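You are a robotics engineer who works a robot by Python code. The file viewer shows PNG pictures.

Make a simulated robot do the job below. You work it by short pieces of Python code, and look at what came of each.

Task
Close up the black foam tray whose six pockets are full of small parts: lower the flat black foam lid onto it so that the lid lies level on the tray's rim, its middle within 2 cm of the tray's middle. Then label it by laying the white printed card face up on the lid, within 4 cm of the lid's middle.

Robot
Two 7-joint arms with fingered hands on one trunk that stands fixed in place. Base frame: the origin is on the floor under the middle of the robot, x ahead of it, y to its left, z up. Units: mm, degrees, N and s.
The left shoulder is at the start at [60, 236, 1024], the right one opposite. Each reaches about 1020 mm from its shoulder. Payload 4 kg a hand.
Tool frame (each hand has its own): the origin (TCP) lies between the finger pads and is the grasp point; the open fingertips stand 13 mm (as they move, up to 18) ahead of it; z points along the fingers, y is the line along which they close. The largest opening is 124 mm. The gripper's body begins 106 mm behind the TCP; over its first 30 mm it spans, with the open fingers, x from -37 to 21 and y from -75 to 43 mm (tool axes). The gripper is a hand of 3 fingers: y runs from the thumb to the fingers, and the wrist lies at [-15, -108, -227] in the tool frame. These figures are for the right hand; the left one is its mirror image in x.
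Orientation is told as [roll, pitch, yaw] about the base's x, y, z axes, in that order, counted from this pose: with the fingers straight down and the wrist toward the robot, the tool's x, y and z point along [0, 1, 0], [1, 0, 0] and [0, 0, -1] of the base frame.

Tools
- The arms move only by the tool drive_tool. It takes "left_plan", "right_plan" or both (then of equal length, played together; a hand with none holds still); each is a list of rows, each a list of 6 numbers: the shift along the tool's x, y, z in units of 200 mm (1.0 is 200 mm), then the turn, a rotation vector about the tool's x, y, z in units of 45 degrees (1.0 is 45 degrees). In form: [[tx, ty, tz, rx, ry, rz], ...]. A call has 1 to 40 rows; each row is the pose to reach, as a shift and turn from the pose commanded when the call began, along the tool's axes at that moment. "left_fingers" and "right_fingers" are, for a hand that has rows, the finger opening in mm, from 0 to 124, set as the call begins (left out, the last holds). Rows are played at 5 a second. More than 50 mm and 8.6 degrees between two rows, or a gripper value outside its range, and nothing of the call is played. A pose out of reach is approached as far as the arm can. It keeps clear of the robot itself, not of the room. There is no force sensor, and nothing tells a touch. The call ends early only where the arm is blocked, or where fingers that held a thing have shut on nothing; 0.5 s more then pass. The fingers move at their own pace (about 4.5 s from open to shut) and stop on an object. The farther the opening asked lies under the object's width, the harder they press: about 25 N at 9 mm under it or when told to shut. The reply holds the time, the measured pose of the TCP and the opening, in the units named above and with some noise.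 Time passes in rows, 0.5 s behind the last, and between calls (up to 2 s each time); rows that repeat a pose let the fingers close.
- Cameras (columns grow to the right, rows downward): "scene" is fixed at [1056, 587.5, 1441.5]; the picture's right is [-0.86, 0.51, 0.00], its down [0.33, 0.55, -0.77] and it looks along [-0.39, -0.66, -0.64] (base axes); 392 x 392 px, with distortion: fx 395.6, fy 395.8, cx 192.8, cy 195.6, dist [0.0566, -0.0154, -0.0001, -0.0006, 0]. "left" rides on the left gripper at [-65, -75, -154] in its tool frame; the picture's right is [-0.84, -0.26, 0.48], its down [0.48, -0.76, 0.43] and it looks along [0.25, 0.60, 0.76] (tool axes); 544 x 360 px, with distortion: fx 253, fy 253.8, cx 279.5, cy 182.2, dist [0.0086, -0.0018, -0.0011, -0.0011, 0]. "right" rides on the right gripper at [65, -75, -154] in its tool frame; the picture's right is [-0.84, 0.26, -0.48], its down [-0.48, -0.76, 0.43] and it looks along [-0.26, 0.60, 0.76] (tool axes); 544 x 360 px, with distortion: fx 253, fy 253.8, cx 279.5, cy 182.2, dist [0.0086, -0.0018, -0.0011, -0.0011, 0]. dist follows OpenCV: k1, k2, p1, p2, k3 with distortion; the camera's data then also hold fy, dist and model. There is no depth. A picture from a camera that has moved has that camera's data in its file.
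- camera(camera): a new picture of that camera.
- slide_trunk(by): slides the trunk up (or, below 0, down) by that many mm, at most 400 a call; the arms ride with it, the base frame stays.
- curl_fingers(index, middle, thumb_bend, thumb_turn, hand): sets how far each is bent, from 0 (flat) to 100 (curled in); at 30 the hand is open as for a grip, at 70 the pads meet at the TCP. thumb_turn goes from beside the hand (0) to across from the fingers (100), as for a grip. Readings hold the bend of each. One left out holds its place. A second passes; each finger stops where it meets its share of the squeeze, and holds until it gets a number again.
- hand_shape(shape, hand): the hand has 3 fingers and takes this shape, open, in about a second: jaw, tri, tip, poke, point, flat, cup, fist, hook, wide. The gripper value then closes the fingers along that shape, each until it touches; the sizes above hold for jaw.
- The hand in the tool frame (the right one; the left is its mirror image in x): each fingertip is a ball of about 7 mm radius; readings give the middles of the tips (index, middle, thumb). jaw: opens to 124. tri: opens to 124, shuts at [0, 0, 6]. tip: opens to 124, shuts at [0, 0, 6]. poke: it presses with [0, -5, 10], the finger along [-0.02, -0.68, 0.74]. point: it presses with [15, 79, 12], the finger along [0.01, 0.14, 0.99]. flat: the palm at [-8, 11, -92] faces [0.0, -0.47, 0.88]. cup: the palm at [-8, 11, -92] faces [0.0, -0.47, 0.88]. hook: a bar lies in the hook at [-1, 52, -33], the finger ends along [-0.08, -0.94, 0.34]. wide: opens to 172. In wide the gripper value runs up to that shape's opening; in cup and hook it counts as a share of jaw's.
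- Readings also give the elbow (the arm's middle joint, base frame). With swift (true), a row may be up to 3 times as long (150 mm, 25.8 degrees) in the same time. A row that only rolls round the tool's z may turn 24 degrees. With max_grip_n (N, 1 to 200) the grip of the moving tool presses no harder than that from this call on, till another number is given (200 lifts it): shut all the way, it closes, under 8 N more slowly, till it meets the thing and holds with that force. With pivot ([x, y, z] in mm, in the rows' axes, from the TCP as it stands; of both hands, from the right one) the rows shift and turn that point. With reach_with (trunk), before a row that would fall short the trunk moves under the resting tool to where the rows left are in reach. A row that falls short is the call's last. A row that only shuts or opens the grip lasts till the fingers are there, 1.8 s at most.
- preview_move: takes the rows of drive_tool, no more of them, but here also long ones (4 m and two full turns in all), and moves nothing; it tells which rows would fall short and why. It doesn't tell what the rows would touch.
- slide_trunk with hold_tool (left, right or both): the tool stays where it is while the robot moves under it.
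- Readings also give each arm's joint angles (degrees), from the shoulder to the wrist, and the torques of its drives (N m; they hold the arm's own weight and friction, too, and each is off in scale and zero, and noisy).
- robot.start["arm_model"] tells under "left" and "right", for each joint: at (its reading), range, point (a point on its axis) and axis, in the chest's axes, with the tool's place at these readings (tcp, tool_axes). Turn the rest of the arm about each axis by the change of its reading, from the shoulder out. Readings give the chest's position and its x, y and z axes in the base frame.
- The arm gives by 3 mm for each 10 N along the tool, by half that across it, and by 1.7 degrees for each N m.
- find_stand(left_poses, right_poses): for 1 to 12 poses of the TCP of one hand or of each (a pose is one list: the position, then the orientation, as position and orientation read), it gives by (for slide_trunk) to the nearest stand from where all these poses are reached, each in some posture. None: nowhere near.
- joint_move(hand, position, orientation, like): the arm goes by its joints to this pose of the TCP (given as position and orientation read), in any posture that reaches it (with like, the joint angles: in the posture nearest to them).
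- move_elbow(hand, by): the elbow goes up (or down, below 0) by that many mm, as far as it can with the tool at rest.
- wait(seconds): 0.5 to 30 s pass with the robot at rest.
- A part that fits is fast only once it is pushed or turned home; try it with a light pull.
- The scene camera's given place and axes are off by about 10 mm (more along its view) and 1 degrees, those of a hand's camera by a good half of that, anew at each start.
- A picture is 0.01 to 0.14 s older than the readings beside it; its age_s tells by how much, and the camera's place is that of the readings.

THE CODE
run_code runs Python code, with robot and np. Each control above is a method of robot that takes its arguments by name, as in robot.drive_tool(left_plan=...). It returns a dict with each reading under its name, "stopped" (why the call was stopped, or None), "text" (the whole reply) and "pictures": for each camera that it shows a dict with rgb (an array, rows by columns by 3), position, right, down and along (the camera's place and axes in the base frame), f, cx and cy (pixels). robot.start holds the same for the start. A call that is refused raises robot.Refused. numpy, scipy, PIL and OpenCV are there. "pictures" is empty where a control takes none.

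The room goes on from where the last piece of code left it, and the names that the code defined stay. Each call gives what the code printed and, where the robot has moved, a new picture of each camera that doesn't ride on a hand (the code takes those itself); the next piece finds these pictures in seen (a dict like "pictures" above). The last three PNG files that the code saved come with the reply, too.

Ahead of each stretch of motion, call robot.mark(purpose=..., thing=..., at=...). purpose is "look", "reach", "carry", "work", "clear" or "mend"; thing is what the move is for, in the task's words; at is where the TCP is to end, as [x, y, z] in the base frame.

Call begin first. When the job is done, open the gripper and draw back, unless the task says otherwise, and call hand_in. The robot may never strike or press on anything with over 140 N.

Request:
begin()

```text
The code runs in /workdir/runs/start0.
time_s: 0.0
left_position: [609.6, 315.3, 999.1]
left_orientation: [0.0, 0.0, 0.0]
left_opening: 123.8
left_shape: jaw
left_bend: [30.0, 30.0, 30.0, 98.0]
left_fingertips: [[-8.7, 69.2, 5.1], [9.0, 69.5, 4.5], [0.3, -68.9, 2.3]]
left_joint angles: [3.3, 9.4, 0.9, 112.3, -38.2, 23.7, 21.3]
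left_joint torques: [-5.08, -13.56, 3.49, -7.8, 0.09, -1.05, 0.12]
left_elbow: [163.3, 371.1, 1384.2]
right_position: [558.1, -279.1, 1024.8]
right_orientation: [0.0, 0.1, 0.1]
right_opening: 123.9
right_shape: jaw
right_bend: [30.0, 30.0, 30.0, 98.0]
right_fingertips: [[7.4, 68.5, 5.6], [-9.1, 70.0, 5.2], [0.0, -69.2, 1.4]]
right_joint angles: [-25.0, 2.0, -22.1, 119.7, -41.4, 26.5, 28.7]
right_joint torques: [-3.42, -7.48, 3.96, -8.72, -0.11, -0.69, 0.02]
right_elbow: [112.1, -362.9, 1396.3]
trunk travel left (down, up): [-387.0, 203.0]
chest position: [2.3, 0.0, 1023.8]
chest axes: [[1.0, 0.0, -0.0015], [0.0, 1.0, -0.0001], [0.0015, 0.0001, 1.0]]
at 0 s; pictures: scene
```

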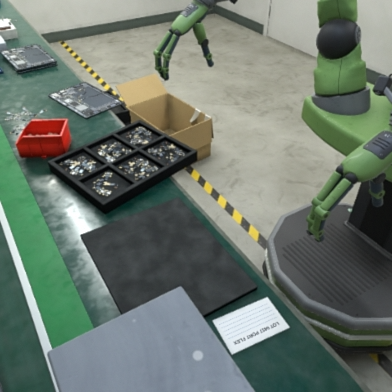

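```python
from PIL import Image
import cv2
print(robot.start.keys())
for k,v in robot.start.items():
    if k not in('pictures','text'): print(k,v)
P={}
for c in ['scene','left','right']:
    r=robot.camera(camera=c)
    p=r['pictures'][c]; P[c]=p
    print(c,{k:v for k,v in p.items() if k!='rgb'})
    im=Image.fromarray(p['rgb']); s=3 if c=='scene' else 2
    im.resize((im.width*s,im.height*s),Image.LANCZOS).save(f'{c}0.png')
```

```text
dict_keys(['stopped', 'text', 'time_s', 'left_position', 'left_orientation', 'left_opening', 'left_shape', 'left_bend', 'left_fingertips', 'left_joint angles', 'left_joint torques', 'left_elbow', 'right_position', 'right_orientation', 'right_opening', 'right_shape', 'right_bend', 'right_fingertips', 'right_joint angles', 'right_joint torques', 'right_elbow', 'trunk travel left (down, up)', 'chest position', 'chest axes', 'pictures', 'arm_model'])
stopped None
time_s 0.0
left_position [609.6, 315.3, 999.1]
left_orientation [0.0, 0.0, 0.0]
left_opening 123.8
left_shape jaw
left_bend [30.0, 30.0, 30.0, 98.0]
left_fingertips [[-8.7, 69.2, 5.1], [9.0, 69.5, 4.5], [0.3, -68.9, 2.3]]
left_joint angles [3.3, 9.4, 0.9, 112.3, -38.2, 23.7, 21.3]
left_joint torques [-5.08, -13.56, 3.49, -7.8, 0.09, -1.05, 0.12]
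left_elbow [163.3, 371.1, 1384.2]
right_position [558.1, -279.1, 1024.8]
right_orientation [0.0, 0.1, 0.1]
right_opening 123.9
right_shape jaw
right_bend [30.0, 30.0, 30.0, 98.0]
right_fingertips [[7.4, 68.5, 5.6], [-9.1, 70.0, 5.2], [0.0, -69.2, 1.4]]
right_joint angles [-25.0, 2.0, -22.1, 119.7, -41.4, 26.5, 28.7]
right_joint torques [-3.42, -7.48, 3.96, -8.72, -0.11, -0.69, 0.02]
right_elbow [112.1, -362.9, 1396.3]
trunk travel left (down, up) [-387.0, 203.0]
chest position [2.3, 0.0, 1023.8]
chest axes [[1.0, 0.0, -0.0015], [0.0, 1.0, -0.0001], [0.0015, 0.0001, 1.0]]
arm_model {'left': {'at': [3.32, 9.41, 0.86, 112.28, -38.24, 23.68, 21.34], 'range': [[-129.0, 129.0], [-84.0, 118.0], [-147.0, 147.0], [2.0, 147.0], [-164.0, 164.0], [-115.0, 115.0], [-172.0, 172.0]], 'point': [[58.7, 176.5, -161.3], [58.5, 235.5, 0.4], [77.8, 276.9, 110.6], [161.6, 372.9, 361.1], [283.3, 367.8, 332.2], [498.2, 330.8, 204.8], [540.4, 330.7, 149.0]], 'axis': [[-0.0014, 0.3428, 0.9394], [-0.0575, 0.9378, -0.3424], [-0.1619, -0.3471, -0.9238], [-0.0428, 0.9377, -0.3449], [-0.8509, 0.1467, 0.5044], [0.2905, 0.9314, 0.2192], [-0.6035, 0.0006, 0.7974]], 'slides': [False, False, False, False, False, False, False], 'tcp': [606.2, 315.5, -21.6], 'tool_axes': [[0.0004, 1.0, -0.0004], [1.0, -0.0004, 0.0021], [0.0021, -0.0005, -1.0]]}, 'right': {'at': [-25.04, 1.95, -22.09, 119.72, -41.37, 26.51, 28.73], 'range': [[-129.0, 129.0], [-84.0, 118.0], [-147.0, 147.0], [2.0, 147.0], [-164.0, 164.0], [-115.0, 115.0], [-172.0, 172.0]], 'point': [[58.7, -176.6, -161.3], [58.5, -235.7, 0.4], [62.0, -274.9, 112.9], [109.4, -364.2, 375.2], [231.2, -348.8, 350.4], [446.4, -294.7, 229.9], [488.7, -294.7, 174.1]], 'axis': [[0.0014, 0.343, -0.9394], [-0.4237, 0.8511, 0.3101], [0.0295, -0.3292, 0.9438], [-0.0521, 0.9424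, 0.3304], [0.8523, 0.2144, -0.4772], [-0.3831, 0.8769, -0.2903], [0.6036, -0.0002, -0.7973]], 'slides': [False, False, False, False, False, False, False], 'tcp': [554.5, -279.6, 3.4], 'tool_axes': [[0.0001, 1.0, -0.0001], [1.0, -0.0001, 0.0023], [0.0023, -0.0001, -1.0]]}}
scene {'position': array([1056. ,  587.5, 1441.5]), 'right': array([-0.8591,  0.5117,  0.    ]), 'down': array([ 0.3272,  0.5493, -0.7689]), 'along': array([-0.3935, -0.6606, -0.6393]), 'f': 395.6, 'cx': 192.8, 'cy': 195.6, 'fy': 395.8, 'dist': array([ 0.0566, -0.0154, -0.0001, -0.0006,  0.    ]), 'model': 'radial', 'age_s': 0.067}
left {'position': array([ 533.5,  250.6, 1153.2]), 'right': array([-0.2569, -0.8375, -0.4822]), 'down': array([-0.7607,  0.483 , -0.4336]), 'along': array([ 0.596 ,  0.2554, -0.7612]), 'f': 253.0, 'cx': 279.5, 'cy': 182.2, 'fy': 253.8, 'dist': array([ 0.0086, -0.0018, -0.0011, -0.0011,  0.    ]), 'model': 'radial', 'age_s': 0.096}
right {'position': array([ 482.5, -214.4, 1179.6]), 'right': array([ 0.2555, -0.8375,  0.4831]), 'down': array([-0.7605, -0.4826, -0.4344]), 'along': array([ 0.5969, -0.2564, -0.7602]), 'f': 253.0, 'cx': 279.5, 'cy': 182.2, 'fy': 253.8, 'dist': array([ 0.0086, -0.0018, -0.0011, -0.0011,  0.    ]), 'model': 'radial', 'age_s': 0.093}
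at 0 s; pictures: scene0.png, left0.png, right0.png
```

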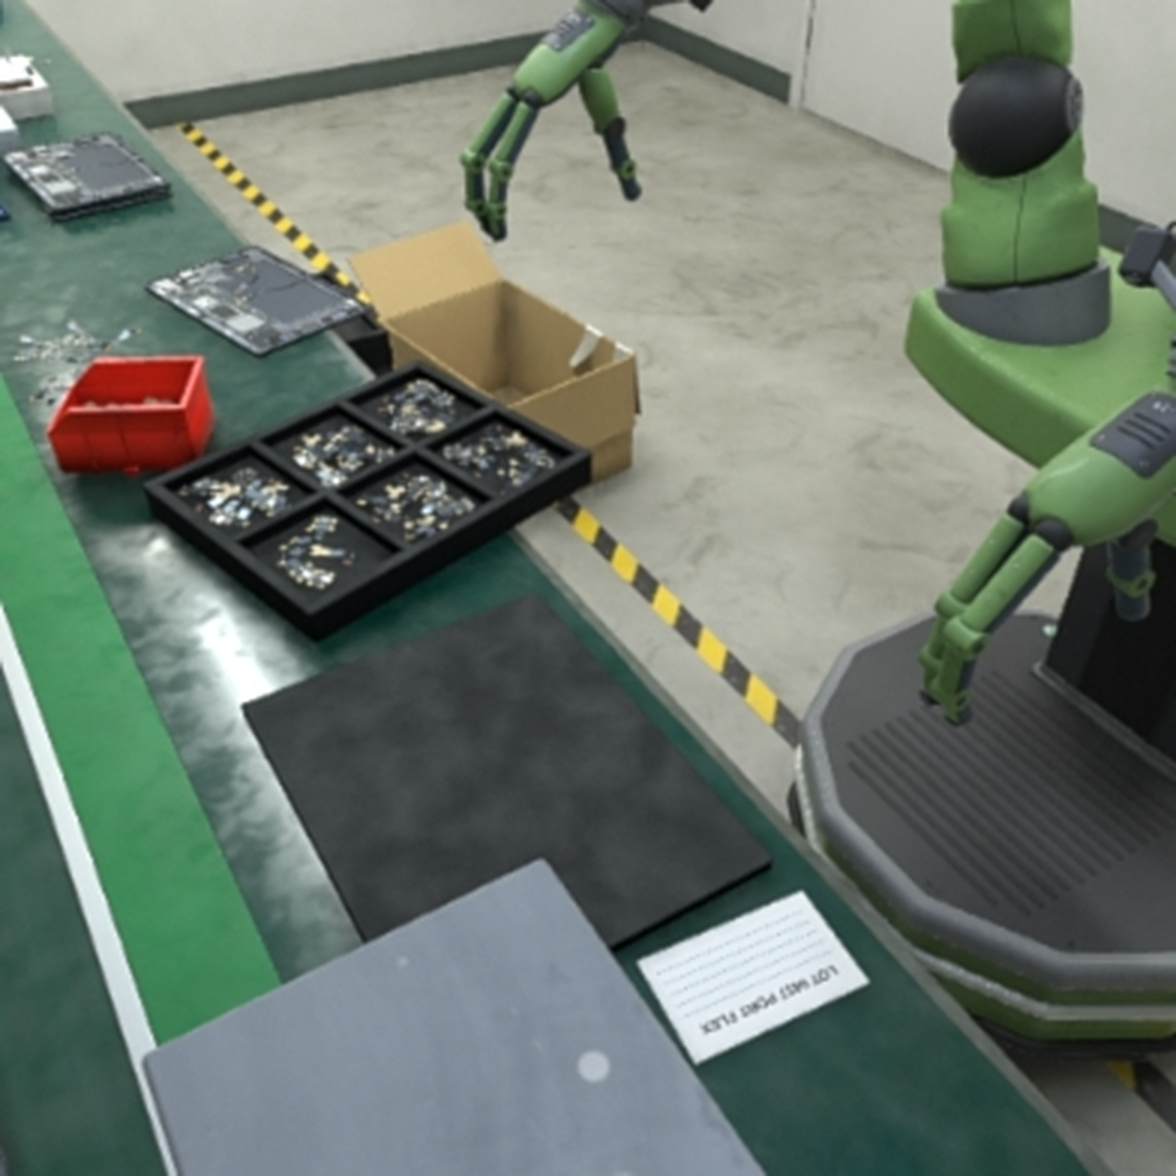

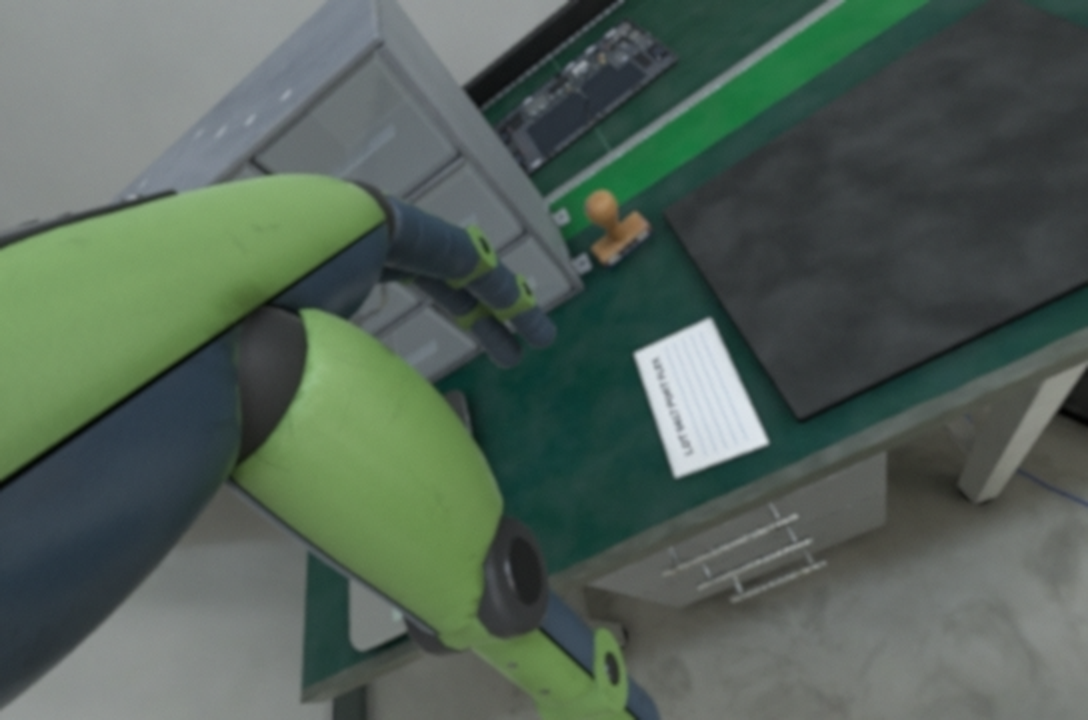

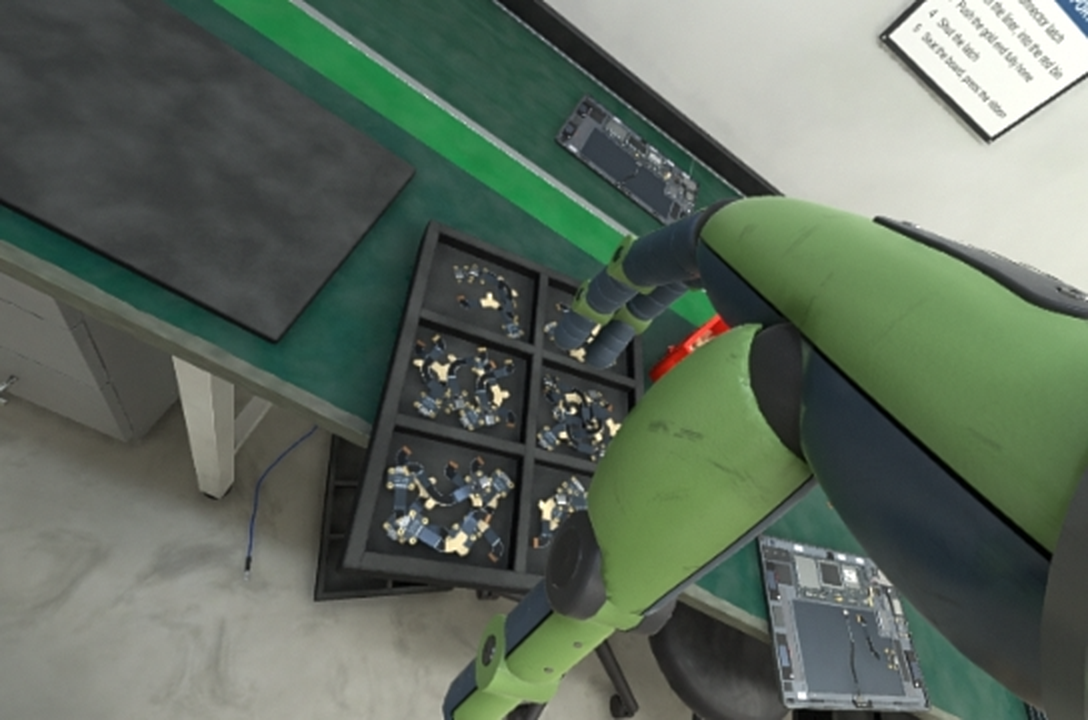

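```python
def Kof(p): return np.array([[p['f'],0,p['cx']],[0,p.get('fy',p['f']),p['cy']],[0,0,1.]])
def Rof(p): return np.array([p['right'],p['down'],p['along']]).T
def ray(p,uv):
    n=cv2.undistortPoints(np.array([[uv]],float),Kof(p),np.array(p['dist']))[0,0]
    d=Rof(p)@np.array([n[0],n[1],1.]); return np.array(p['position'],float),d/np.linalg.norm(d)
def onz(p,uv,z):
    o,d=ray(p,uv); return o+d*(z-o[2])/d[2]
def proj(p,X):
    X=np.atleast_2d(np.array(X,float)); Xc=(X-p['position'])@Rof(p)
    return cv2.projectPoints(Xc,np.zeros(3),np.zeros(3),Kof(p),np.array(p['dist']))[0][:,0]
def tri(obs):
    A=np.zeros((3,3));b=np.zeros(3)
    rs=[ray(p,uv) for p,uv in obs]
    for o,d in rs:
        M=np.eye(3)-np.outer(d,d);A+=M;b+=M@o
    X=np.linalg.solve(A,b)
    return X,[float(np.linalg.norm(np.cross(X-o,d))) for o,d in rs]
def avgpic(c,n=6):
    ps=[robot.camera(camera=c)['pictures'][c] for i in range(n)]
    p=dict(ps[-1]); p['rgb']=np.mean([q['rgb'].astype(float) for q in ps],0).round().astype(np.uint8)
    for k in ['position','right','down','along']: p[k]=np.mean([q[k] for q in ps],0)
    return p
from PIL import ImageDraw
def crop(p,box,s,name,gamma=1.0,pts=None,grid=10):
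    x0,y0,x1,y1=box
    a=p['rgb'][y0:y1,x0:x1].astype(float)/255
    a=(a**gamma*255).astype(np.uint8)
    im=Image.fromarray(a).resize(((x1-x0)*s,(y1-y0)*s),Image.BICUBIC)
    d=ImageDraw.Draw(im)
    if grid:
        for x in range((x0//grid+1)*grid,x1,grid):
            X=(x-x0+.5)*s; d.line([(X,0),(X,8)],fill=(255,255,0)); d.text((X+2,8),str(x),fill=(255,255,0))
        for y in range((y0//grid+1)*grid,y1,grid):
            Y=(y-y0+.5)*s; d.line([(0,Y),(8,Y)],fill=(255,255,0)); d.text((10,Y-4),str(y),fill=(255,255,0))
    if pts is not None:
        for u,v in pts:
            X=(u-x0+.5)*s;Y=(v-y0+.5)*s
            d.ellipse([X-3,Y-3,X+3,Y+3],outline=(255,0,0))
    im.save(name)
for c in P: P[c]=avgpic(c)
print(robot.camera(camera='scene').keys())
S,L,R=P['scene'],P['left'],P['right']
s3=lambda x,y:((x+.5)/3-.5,(y+.5)/3-.5)
s2=lambda x,y:((x+.5)/2-.5,(y+.5)/2-.5)
np.set_printoptions(precision=1,suppress=True,linewidth=150)
print('lid near-left',tri([(S,s3(771,861)),(L,s2(801,417))]))
print('lid near-right',tri([(S,s3(538,593)),(R,s2(275,339))]))
print('lid far-right',tri([(S,s3(243,708)),(R,s2(415,171))]))
print('card',tri([(S,s3(803,891)),(L,s2(769,443))]))
print('card',tri([(S,s3(869,983)),(L,s2(677,478))]))
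print('card',tri([(S,s3(698,1063)),(L,s2(634,354))]))
print('card',tri([(S,s3(638,962)),(L,s2(711,318))]))
print('tray',tri([(S,s3(314,615)),(R,s2(431,222))]))
print('tray',tri([(S,s3(589,453)),(R,s2(354,566))]))
crop(S,(40,105,215,230),7,'a.png',.6)
crop(R,(90,70,340,310),5,'b.png',.6)
crop(L,(290,80,544,260),5,'c.png',.7)
```

```text
dict_keys(['stopped', 'text', 'taken', 'pictures'])
lid near-left (array([679.9, 215.3, 770. ]), [0.33955539822335745, 0.33955539822328096])
lid near-right (array([ 679.9, -117.9,  772.2]), [1.6055548938542252, 1.6055548938541973])
lid far-right (array([ 944.1, -120.6,  764.2]), [0.10662444692207183, 0.10662444692206828])
card (array([674.2, 243.8, 765.8]), [0.46822576072988814, 0.468225760730011])
card (array([681.1, 317.9, 763.4]), [0.4370792634403561, 0.4370792634402617])
card (array([805.5, 307.3, 764.4]), [0.9189533068912142, 0.9189533068911393])
card (array([799.2, 231.8, 763.7]), [0.9506568367715419, 0.9506568367714299])
tray (array([ 863.4, -167.7,  790.8]), [0.22152188803866343, 0.2215218880387685])
tray (array([ 546.9, -250.4,  798.5]), [0.9028739391712971, 0.9028739391712741])
at 0 s; pictures: a.png, b.png, c.png
```

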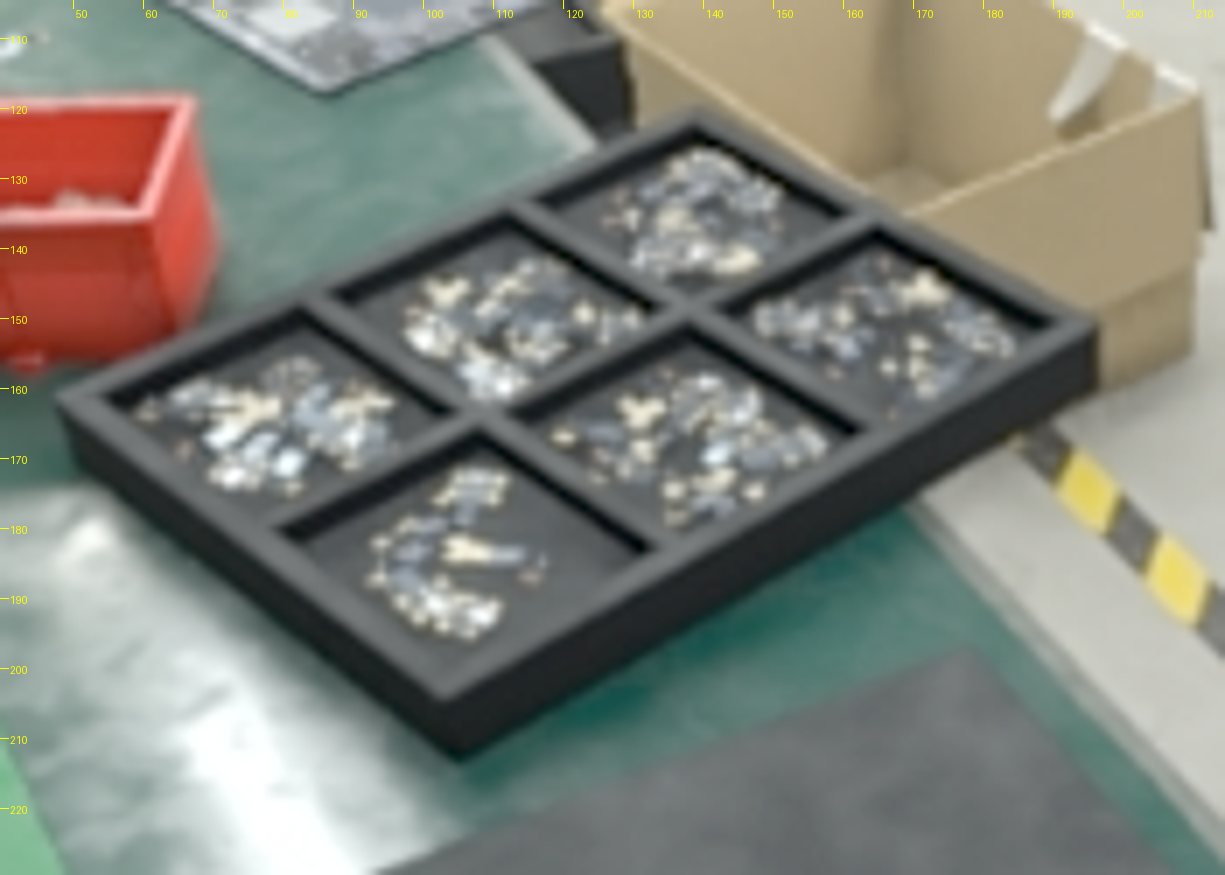

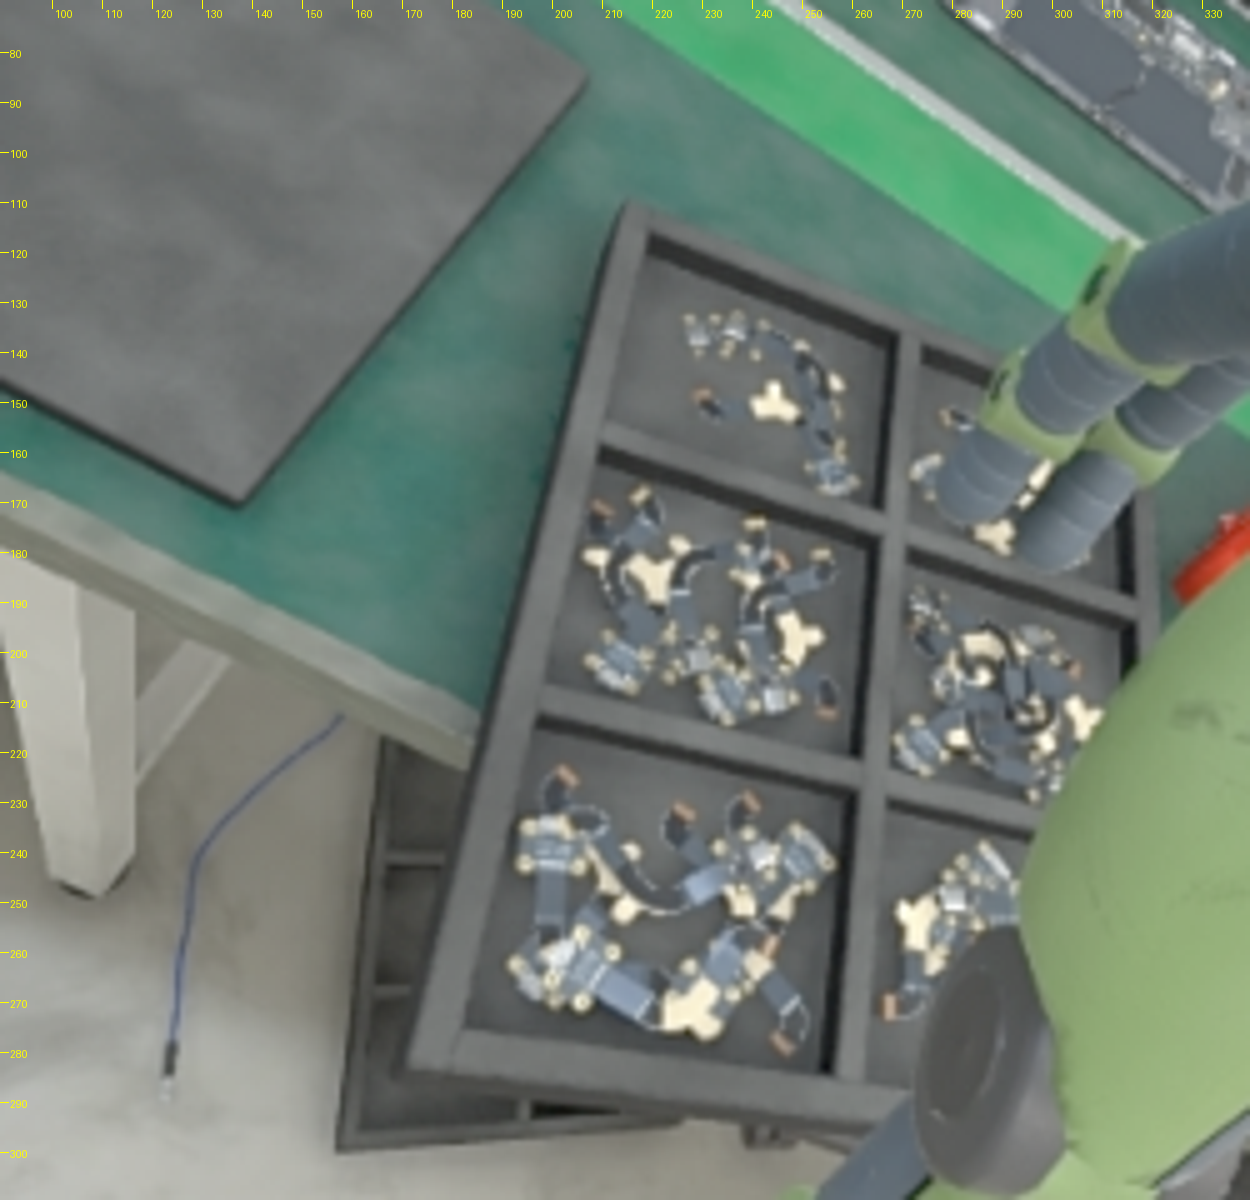

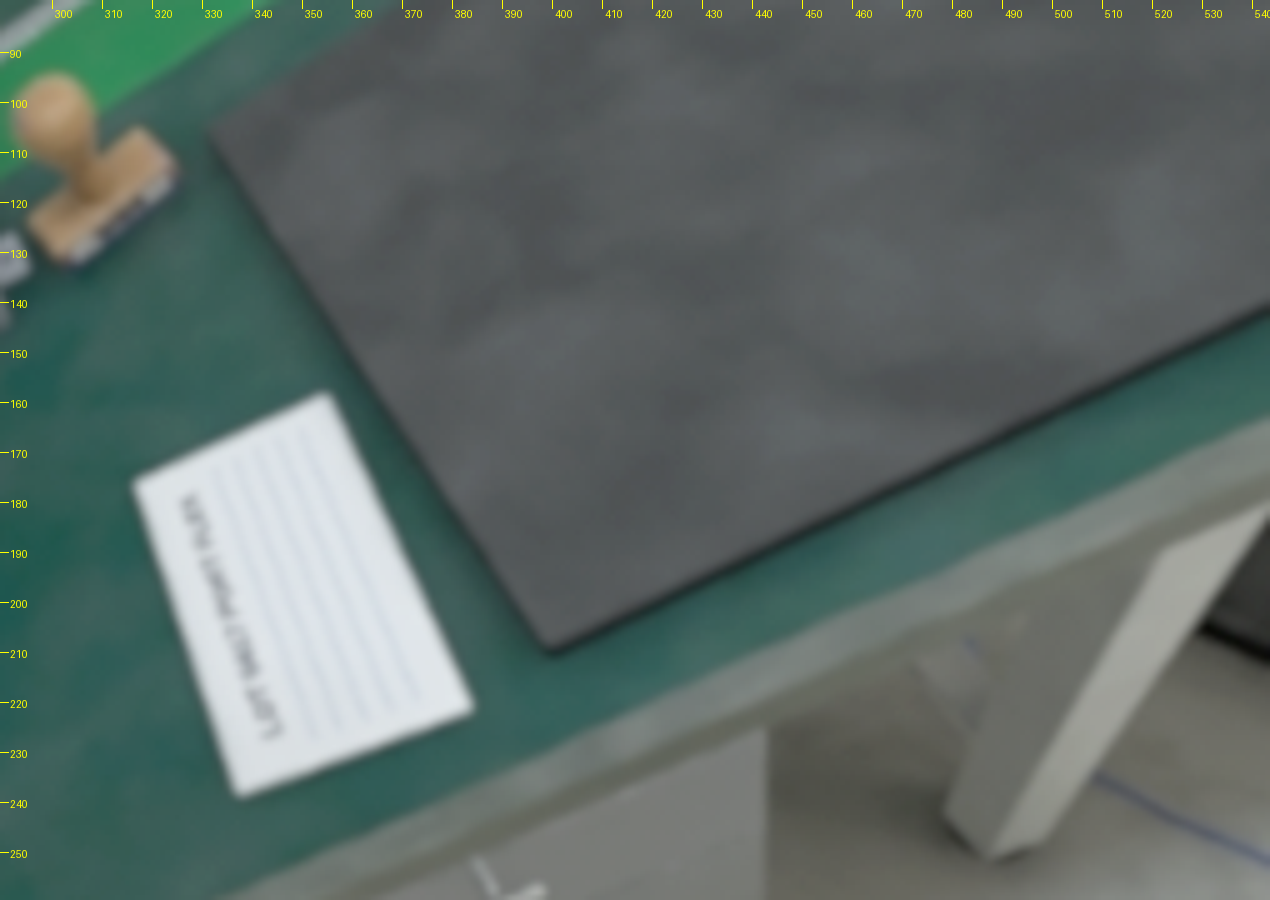

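```python
def ortho(p,z,xr=(480,1050),yr=(-560,480),res=1.0,gamma=.6,grid=50):
    xs=np.arange(xr[1],xr[0],-res); ys=np.arange(yr[1],yr[0],-res)
    X,Y=np.meshgrid(xs,ys,indexing='ij')
    W=np.stack([X,Y,np.full_like(X,z)],-1).reshape(-1,3)
    Xc=(W-p['position'])@Rof(p)
    x=Xc[:,0]/Xc[:,2];y=Xc[:,1]/Xc[:,2];r2=x*x+y*y;k1,k2,p1,p2,k3=p['dist']
    f=1+k1*r2+k2*r2*r2
    xd=x*f+2*p1*x*y+p2*(r2+2*x*x);yd=y*f+p1*(r2+2*y*y)+2*p2*x*y
    u=xd*p['f']+p['cx'];v=yd*p['fy']+p['cy']
    bad=(Xc[:,2]<=0)|(r2>3);u[bad]=-1;v[bad]=-1
    im=cv2.remap(p['rgb'],u.reshape(X.shape).astype(np.float32),v.reshape(X.shape).astype(np.float32),cv2.INTER_CUBIC)
    im=Image.fromarray(((im/255.)**gamma*255).astype(np.uint8));d=ImageDraw.Draw(im)
    if grid:
      for gx in range(int(np.ceil(xr[0]/grid)*grid),int(xr[1]),grid):
        r=(xr[1]-gx)/res; d.text((2,r-5),str(gx),fill=(255,255,0))
        for gy in range(int(np.ceil(yr[0]/grid)*grid),int(yr[1]),grid):
            c=(yr[1]-gy)/res; d.line([(c-2,r),(c+2,r)],fill=(255,255,0));d.line([(c,r-2),(c,r+2)],fill=(255,255,0))
      for gy in range(int(np.ceil(yr[0]/grid)*grid),int(yr[1]),grid):
        d.text(((yr[1]-gy)/res-8,2),str(gy),fill=(255,255,0))
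    return im
ortho(S,766).save('a.png');ortho(L,766).save('b.png');ortho(R,766).save('c.png')
c7=lambda x,y:(40+x/7-.5,105+y/7-.5)
tr=[onz(S,c7(*q),795) for q in [(443,700),(1098,321),(695,103),(54,400)]]
for q in tr: print(q)
for i in range(4): 
    d=tr[(i+1)%4]-tr[i];print(np.linalg.norm(d),np.degrees(np.arctan2(d[1],d[0])))
print(np.mean(tr,0))
```

```text
[ 867.6 -165.1  795. ]
[ 541.8 -255.1  795. ]
[ 609.3 -512.2  795. ]
[ 934.6 -419.7  795. ]
337.9563222339417 -164.56618346635432
265.8184945368376 -75.30082607496499
338.17070936273996 15.866573638946166
263.26194418298127 104.73660232306227
[ 738.3 -338.   795. ]
at 0 s; pictures: a.png, b.png, c.png
```

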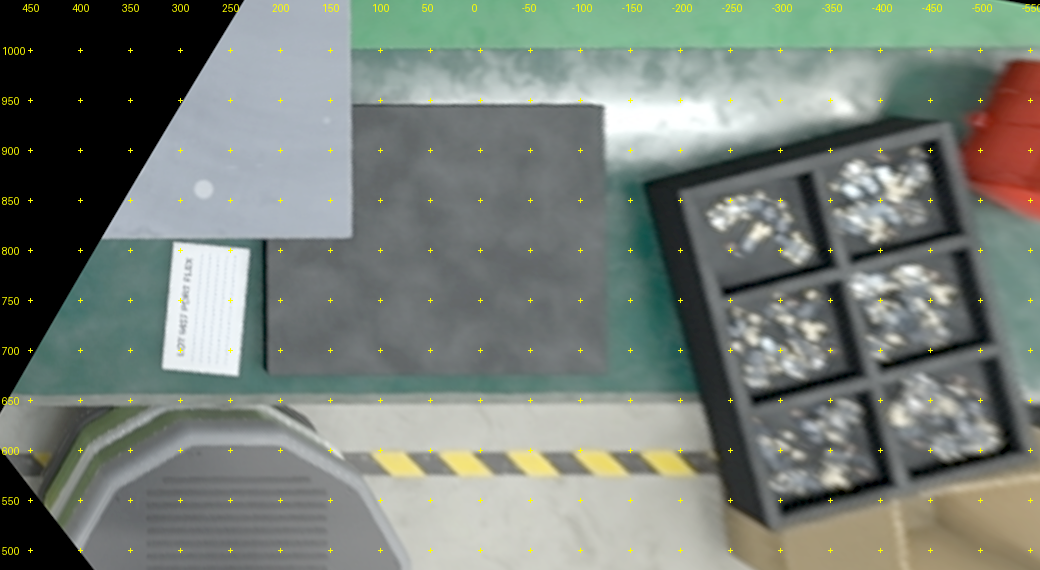

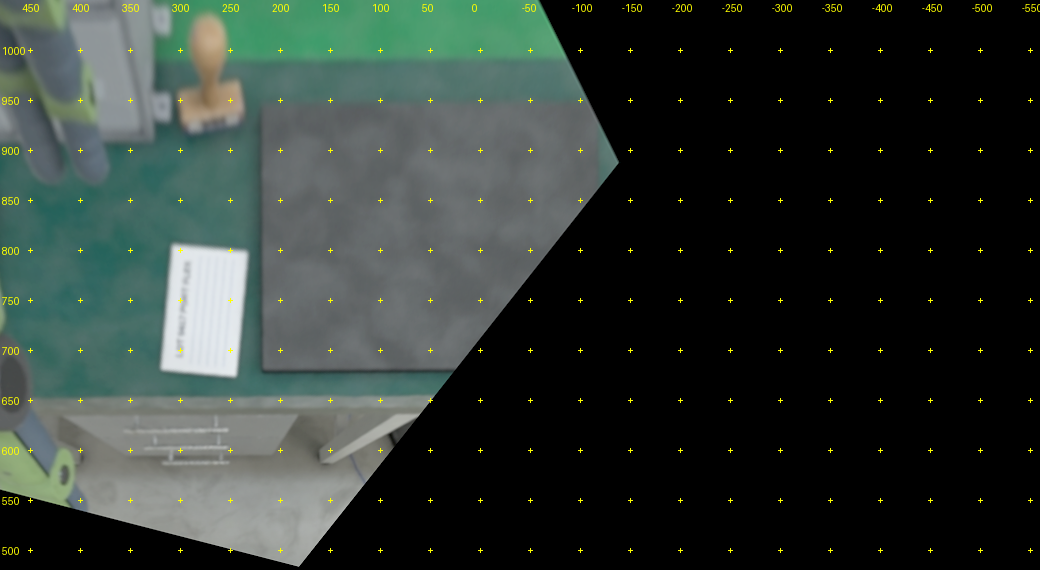

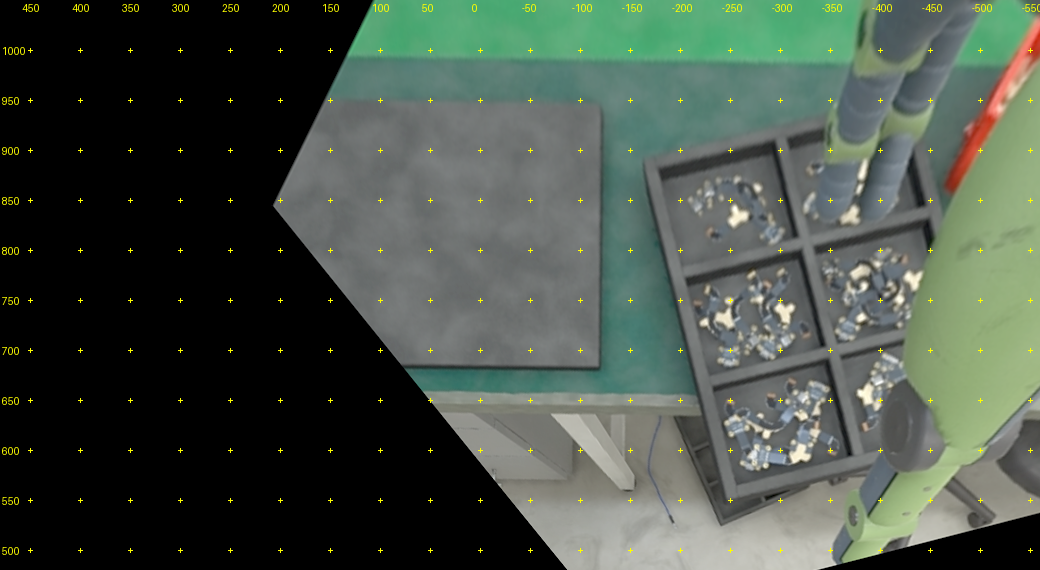

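```python
from scipy.spatial.transform import Rotation as Rot, Slerp
R0=np.array([[0,1,0],[1,0,0],[0,0,-1.]]).T
def ori2R(o): return Rot.from_euler('xyz',o,degrees=True).as_matrix()@R0
def R2ori(Rm): return Rot.from_matrix(Rm@R0.T).as_euler('xyz',degrees=True)
def RH(yaw,alpha,roll=0): # tool z at azimuth yaw, alpha below horizontal; thumb down
    return ori2R([0,-(90-alpha),yaw])@Rot.from_euler('z',roll,degrees=True).as_matrix()
print(RH(0,0))
print('leg foot',tri([(L,(290+990/5,80+857/5)),(R,(90+95/5,70+895/5))]))
for nm,ps in [('pick',[[690,-35,765,*R2ori(RH(30,30))],[615,-35,767,*R2ori(RH(30,5))]]),('place',[[615,-220,798,*R2ori(RH(-45,5))]])]:
    for h in ['left','right']:
        print(nm,h,robot.find_stand(**{h+'_poses':ps})['text'])
crop(S,(140,0,245,90),10,'a.png',.8)
crop(S,(290,60,392,250),6,'b.png',.8)
crop(R,(0,100,200,310),6,'c.png',.7)
```

```text
[[ 0.  0.  1.]
 [ 1.  0.  0.]
 [ 0.  1. -0.]]
leg foot (array([705.9, -32.5, -39.4]), [6.628856049872026, 6.628856049871897])
pick left by: 0.0
pick right by: 0.0
place left by: 0.0
place right by: 0.0
at 0 s; pictures: scene, a.png, b.png, c.png
```

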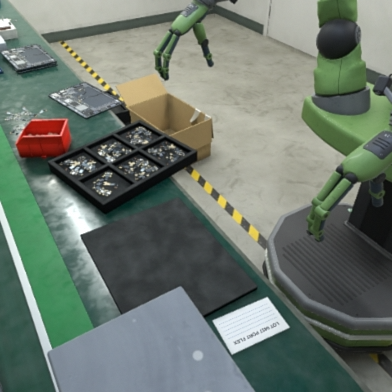

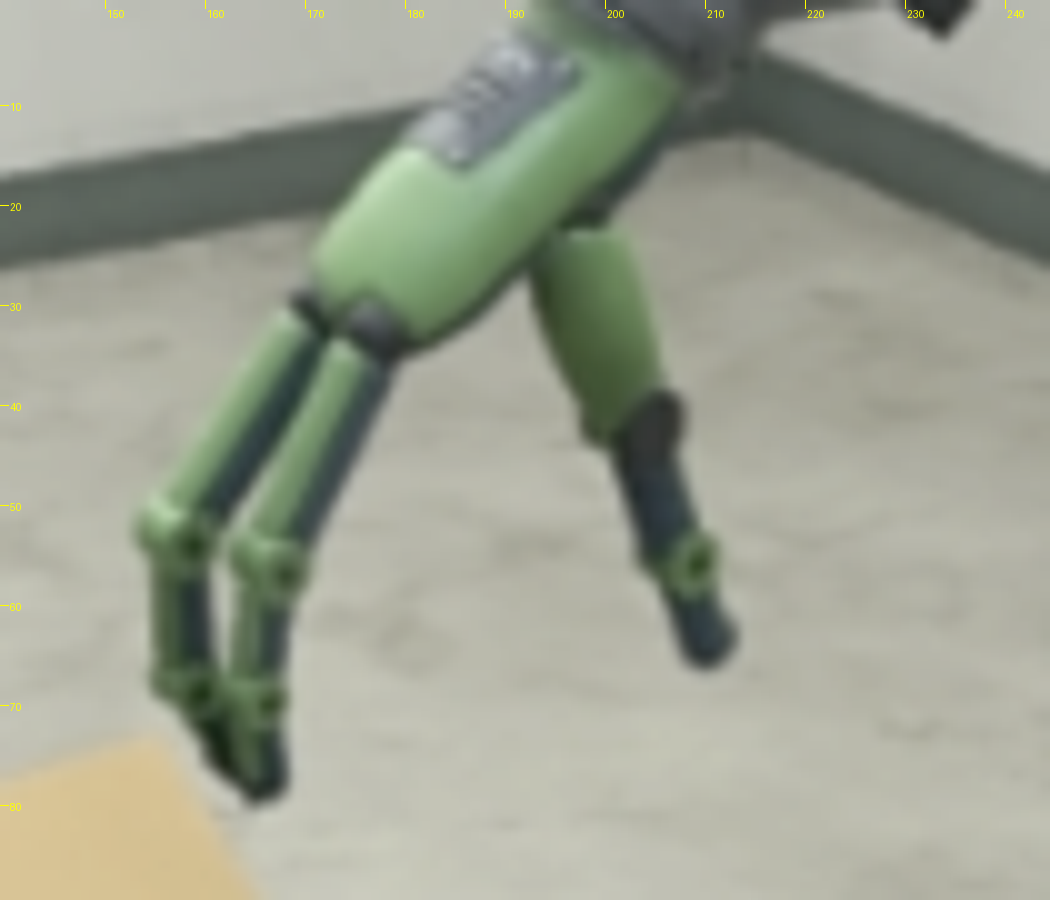

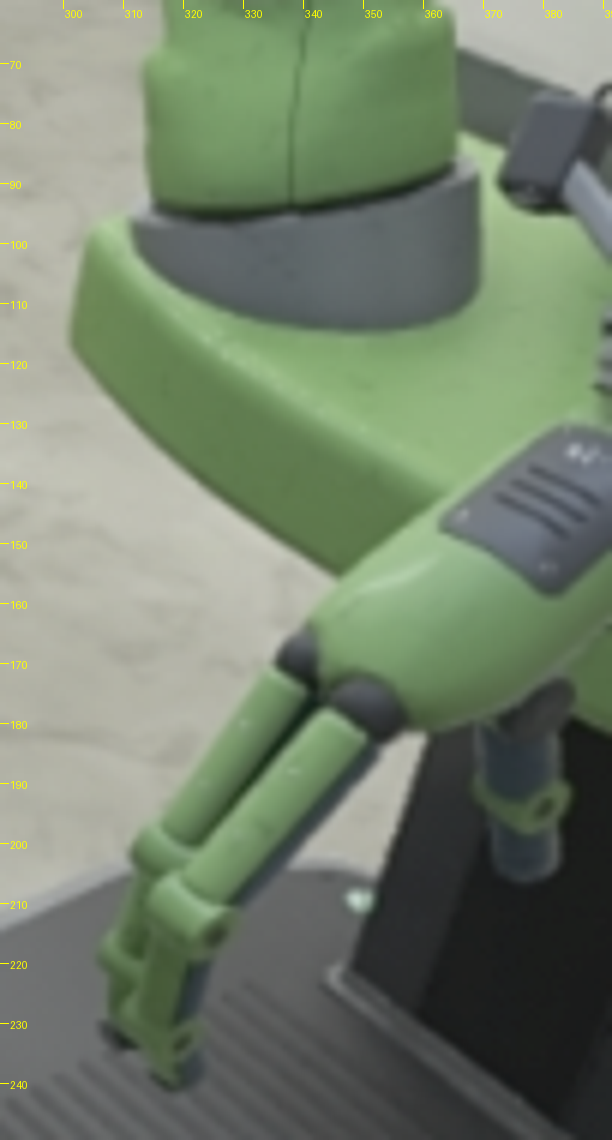

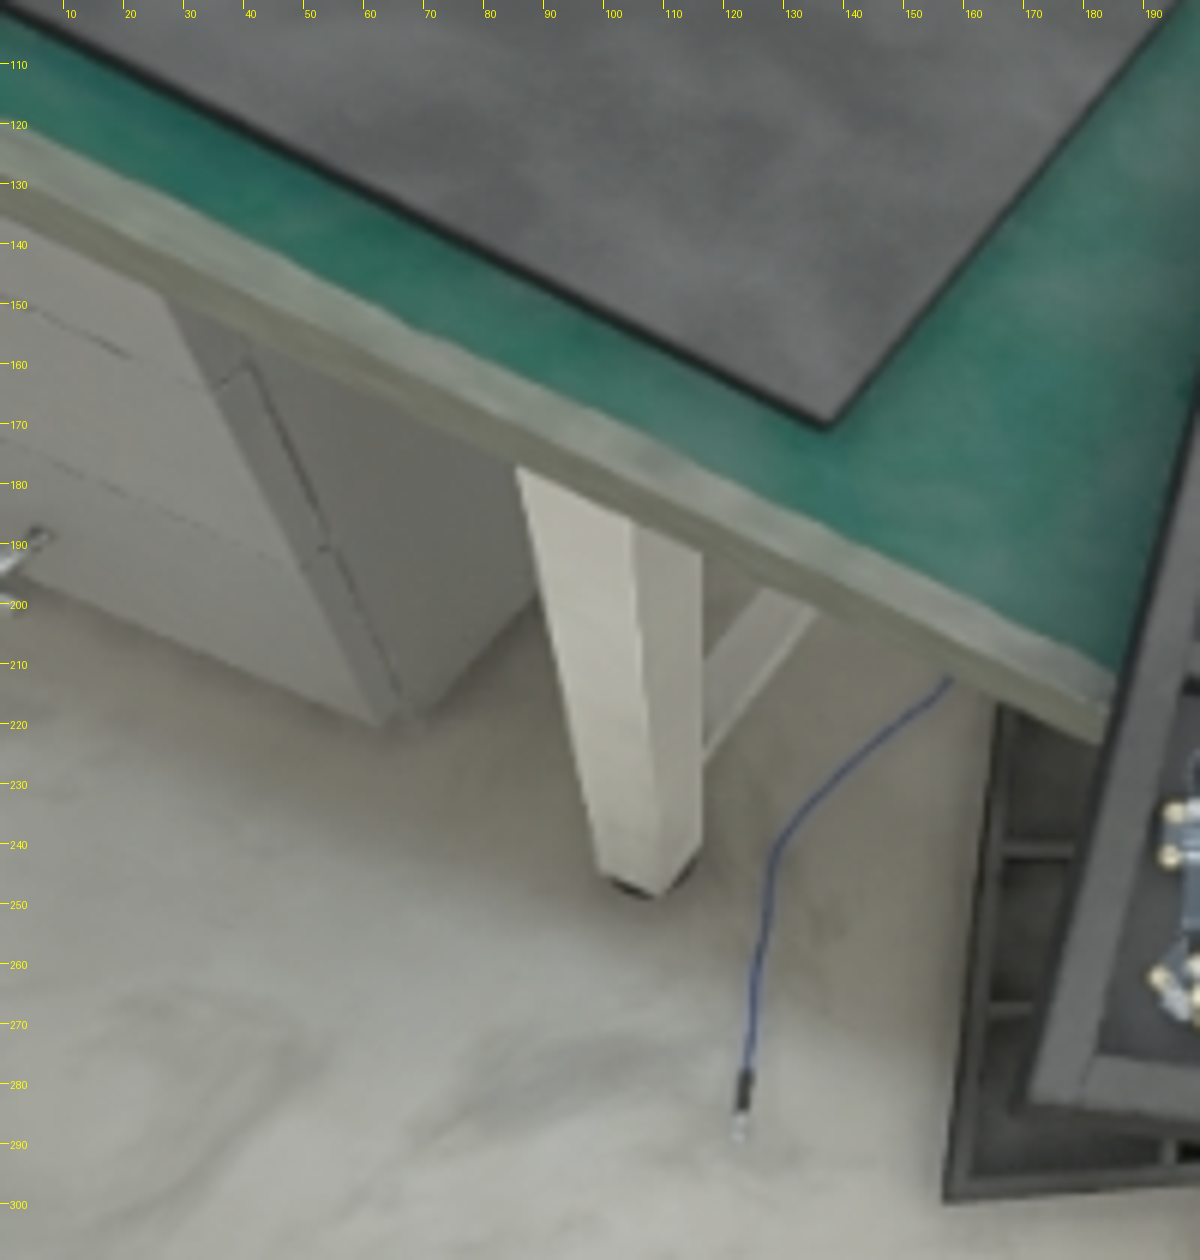

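```python
st=robot.start
def pose(r,h): return np.array(r[h+'_position'],float),ori2R(r[h+'_orientation'])
pR,RR=pose(st,'right')
def intool(p,uv,xt,pos=pR,Rm=RR):
    o,d=ray(p,uv);o=Rm.T@(o-pos);d=Rm.T@d
    return o+d*(xt-o[0])/d[0]
c10=lambda x,y:(140+x/10-.5,y/10-.5)
for nm,q,xt in [('MCP',(370,330),12),('PIP',(285,575),19),('DIP',(270,703),17),('tip',(265,778),8),('thCMC',(580,230),8),('thMCP',(660,425),12),('thIP',(698,565),9),('thtip',(708,640),0)]:
    print(nm,intool(S,c10(*q),xt))
for nm,q,xt in [('PIP',(620,256),19),('DIP',(580,293),17),('tip',(572,330),8),('thMCP',(565,555),12),('thIP',(488,650),9)]:
    print('R',nm,intool(R,s2(*q),xt))
print('leg',onz(R,(109.5,248),0),onz(R,(99.5,244),0),onz(L,(487.5,251),0),onz(L,(498,247),0))
AM=st['arm_model']; CH=np.array(st['chest position'])
def fk(h,q,full=False):
    m=AM[h];T=np.eye(4);pts=[];axs=[]
    for i in range(7):
        a=np.array(m['axis'][i]);a=a/np.linalg.norm(a);p=np.array(m['point'][i])
        pts.append(T[:3,:3]@p+T[:3,3]);axs.append(T[:3,:3]@a)
        Ri=cv2.Rodrigues(a*np.radians(q[i]-m['at'][i]))[0];Ti=np.eye(4);Ti[:3,:3]=Ri;Ti[:3,3]=p-Ri@p;T=T@Ti
    p=T[:3,:3]@np.array(m['tcp'])+T[:3,3];Rm=T[:3,:3]@np.array(m['tool_axes']).T
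    return (p,Rm,np.array(pts),np.array(axs)) if full else (p,Rm)
from scipy.optimize import least_squares
def ik(h,p,Rm,q0,dz=0,w=3):
    rg=np.array(AM[h]['range']);mid=rg.mean(1);hw=(rg[:,1]-rg[:,0])/2
    def f(q):
        a,b=fk(h,q)
        return np.r_[a+CH+[0,0,dz]-p,Rot.from_matrix(b@Rm.T).as_rotvec()*300,w*((q-mid)/hw)**4]
    s=least_squares(f,np.clip(q0,rg[:,0]+.1,rg[:,1]-.1),bounds=(rg[:,0],rg[:,1]))
    return s.x,np.linalg.norm(s.fun[:6])
for h in ['right','left']:
  for dz in [0,-200]:
    q=np.array(AM[h]['at']);print(h,dz)
    for p,Rm in [([690,-35,775],RH(30,35)),([615,-35,767],RH(30,5)),([615,-130,860],RH(-10,5)),([615,-220,798],RH(-45,5))]:
        q,e=ik(h,np.array(p),Rm,q,dz);print('  ',q,round(e,1),fk(h,q,True)[2][3]+CH+[0,0,dz])
```

```text
MCP [  12.    33.4 -109.8]
PIP [ 19.   62.4 -60. ]
DIP [ 17.   67.1 -28.9]
tip [ 8.  64.9 -6.1]
thCMC [   8.   -27.1 -121.8]
thMCP [ 12.  -48.4 -73.7]
thIP [  9.  -62.9 -35.1]
thtip [  0.  -72.6 -10.6]
R PIP [ 19.   66.7 -45.2]
R DIP [17.  77.6 -9.4]
R tip [ 8.  76.4 11.7]
R thMCP [ 12.  -38.4 -46.3]
R thIP [  9.  -57.3  -8.6]
leg [709.  -38.4   0. ] [708.7  -0.8   0. ] [695.5 -21.6   0. ] [695.1 -56.6   0. ]
right 0
   [ 33.   71.1  34.4 115.9 -39.9 -61.2 -43.9] 0.0 [ 397.  -449.6 1051.3]
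   [ 45.7  92.5  33.2 110.8 -81.  -80.3 -45. ] 0.0 [ 352.9 -470.3  885.6]
   [ 53.2 102.6  49.2 124.6 -70.  -95.7 -89.2] 0.0 [ 314.  -468.3  820.9]
   [  53.3  117.3   55.4  107.3  -79.9 -112.6 -103.5] 0.1 [ 292.1 -406.3  746.8]
right -200
   [ 34.8  49.2  51.7 124.6 -18.5 -50.4 -46.2] 0.0 [ 338.2 -464.4  998.2]
   [ 48.9  77.9  54.  130.8 -60.9 -69.8 -56.2] 0.0 [ 343.6 -515.3  787.4]
   [  46.8   93.9   74.6  138.   -47.1  -93.7 -107.5] 0.0 [ 359.5 -469.6  699.3]
   [  45.8  109.5   74.6  124.2  -71.6 -107.5 -126.5] 0.0 [ 347.1 -411.9  608.5]
left 0
   [ -51.9   82.5  -20.4   91.  -101.8   80.5  159.9] 0.0 [ 317.6  -46.2 1143.9]
   [-70.5 108.1 -36.9  86.5 -80.9  92.8 170. ] 0.1 [ 206.1 -135.6  996.5]
   [ -46.    79.5  -12.2  108.  -150.5  115.   172. ] 21.8 [ 343.2  -15.9 1153.2]
   [ -49.2   91.8  -14.4   94.7 -164.   112.4  172. ] 103.2 [ 327.2  -57.4 1077.8]
left -200
   [-86.7  89.1 -69.6  99.3 -61.5  35.2 137.5] 0.0 [ 120.4 -138.1  952.6]
   [-85.1  91.2 -50.8 105.5 -83.3  77.5 164.5] 0.0 [ 124.7 -145.1  927.7]
   [ -56.1   54.9  -18.   120.2 -150.7  104.2  168.8] 0.1 [ 263.8   39.1 1106.8]
   [ -55.1   63.8  -14.1  111.9 -164.   100.9  172. ] 96.5 [ 282.     1.3 1060.4]
at 0 s; pictures: none, as the robot has not moved
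```

```python
def path(p0,Ra,wps,dmax=45,amax=8.0):
    out=[]
    for w in wps:
        p1,Rb=np.array(w[0],float),w[1]
        dm=w[2] if len(w)>2 else dmax
        rv=Rot.from_matrix(Ra.T@Rb).as_rotvec()
        n=max(1,int(np.ceil(max(np.linalg.norm(p1-p0)/dm,np.degrees(np.linalg.norm(rv))/amax))))
        for i in range(1,n+1):
            out.append((p0+(p1-p0)*i/n,Ra@Rot.from_rotvec(rv*i/n).as_matrix()))
        p0,Ra=p1,Rb
    return out
def rows(p0,Ra,ps):
    return [[*map(float,Ra.T@(p-p0)/200),*map(float,np.degrees(Rot.from_matrix(Ra.T@Rb).as_rotvec())/45)] for p,Rb in ps]
rng=np.random.default_rng(0)
def sols(h,p,Rm,dz=0,n=12):
    rg=np.array(AM[h]['range']);out=[]
    for i in range(n):
        q0=np.array(AM[h]['at'])+rng.normal(size=7)*[25,25,25,10,70,70,120]
        q,e=ik(h,np.array(p),Rm,q0,dz)
        if e<1 and all(np.abs(q-o).max()>25 for o in out): out.append(q)
    return out
for h in ['right','left']:
  for roll in [0,180]:
    a=3 if roll==0 else -10
    for nm,p,Rm in [('pick',[615,-45,767],RH(35,a,roll)),('place',[600,-215,798],RH(-40,a,roll))]:
        print(h,roll,nm)
        for q in sols(h,p,Rm): print('     ',q)
```

```text
right 0 pick
      [ 46.8  91.2  32.6 108.1 -86.8 -79.1 -37. ]
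      [ 48.3  92.1  33.9 108.1  92.   77.2 142.9]
right 0 place
      [-55.  102.2 -41.6 110.7  93.6 -93.   14. ]
      [ 56.5 116.2  51.6 110.7  97.4 110.1  78.7]
      [ -54.6  101.9  -41.3  110.7  -86.7   93.6 -166. ]
      [  56.4  116.    51.5  110.7  -82.5 -110.3 -101.3]
right 180 pick
      [-12.8  60.3 -13.5 129.2 156.5  65.3 -11.5]
      [ -56.3   91.5  -56.   129.2  -14.3  -84.7 -137.6]
      [ 45.3  76.3  43.7 129.2  -7.  -47.   98.4]
      [-128.6  -82.7 -130.4  129.2   -2.   -46.3   85.8]
      [  69.3  111.8   66.6  129.2 -164.    51.  -142.6]
right 180 place
      [ -52.2   70.9  -34.6  122.5 -106.5   46.3    1.5]
      [  1.6  64.3  20.7 122.5  54.5 -94.7 157.6]
      [-81.5 107.7 -66.  122.5 140.1   4.3 142. ]
      [ -79.6  103.8  -63.9  122.5   27.4   -3.7 -107.7]
left 0 pick
      [-69.6 110.3 -37.8  79.5 -77.   96.1 162.8]
      [-67.2 108.7 -35.1  79.5  99.8 -99.  -16.6]
left 0 place
      [ 10.4  98.9  33.2  96.6 -63.3 -87.9 -45.9]
      [ 14.  101.4  36.7  96.6 113.   83.7 132.2]
left 180 pick
      [-68.4  86.9 -31.3  90.8 116.5 -47.2 146.9]
      [-56.4  81.6 -16.2  90.8 -79.8  60.5 -27.7]
left 180 place
      [  4.2  81.7  40.7 113.5   9.3 -57.9 109.2]
      [ -81.2   90.5  -50.2  113.5   -5.9  -53.  -129. ]
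at 0 s; pictures: none, as the robot has not moved
```

```python
def prev(h,wps,r=None,dmax=120,amax=20):
    p0,Ra=pose(r or st,h)
    ps=path(p0,Ra,[w[:2] for w in wps],dmax,amax)
    out=robot.preview_move(**{h+'_plan':rows(p0,Ra,ps)})
    print(h,len(ps),out['text'][:900]); return out
for yaw in [30,40]:
  for a in [5,-5,-12]:
    print(yaw,a,end=' ')
    o=prev('right',[([660,-45,830],RH(yaw,35)),([695,-45,775],RH(yaw,30)),([615,-45,767],RH(yaw,5)),([615,-45,850],RH(yaw,a)),([600,-215,850],RH(yaw-74.5,a)),([600,-215,798],RH(yaw-74.5,a))])
print(o.keys())
o=prev('left',[([660,280,830],RH(-5,35)),([690,280,770],RH(-5,30)),([615,280,765],RH(-5,5)),([615,280,880],RH(-5,5)),([725,-290,880],RH(-74.5,30)),([725,-290,845],RH(-74.5,30))])
```

```text
30 5 right 13 every row is in reach
right fingertips at the last pose, as now bent (base frame): [[612.0, -218.0, 867.0], [600.0, -230.0, 867.0], [596.0, -213.0, 730.0]]
30 -5 right 13 every row is in reach
right fingertips at the last pose, as now bent (base frame): [[604.0, -209.0, 868.0], [592.0, -221.0, 868.0], [605.0, -221.0, 730.0]]
30 -12 right 13 every row is in reach
right fingertips at the last pose, as now bent (base frame): [[598.0, -203.0, 867.0], [586.0, -215.0, 867.0], [611.0, -227.0, 732.0]]
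40 5 right 13 every row is in reach
right fingertips at the last pose, as now bent (base frame): [[612.0, -215.0, 867.0], [603.0, -229.0, 867.0], [596.0, -213.0, 730.0]]
40 -5 right 13 every row is in reach
right fingertips at the last pose, as now bent (base frame): [[603.0, -208.0, 868.0], [593.0, -222.0, 868.0], [606.0, -220.0, 730.0]]
40 -12 right 13 every row is in reach
right fingertips at the last pose, as now bent (base frame): [[596.0, -204.0, 867.0], [586.0, -218.0, 867.0], [613.0, -225.0, 732.0]]
dict_keys(['stopped', 'text', 'every row is in reach', 'right fingertips at the last pose, as now bent (base frame)', 'pictures'])
left 13 every row is in reach
left fingertips at the last pose, as now bent (base frame): [[726.0, -329.0, 904.0], [742.0, -325.0, 904.0], [715.0, -258.0, 786.0]]
at 0 s; pictures: scene
```

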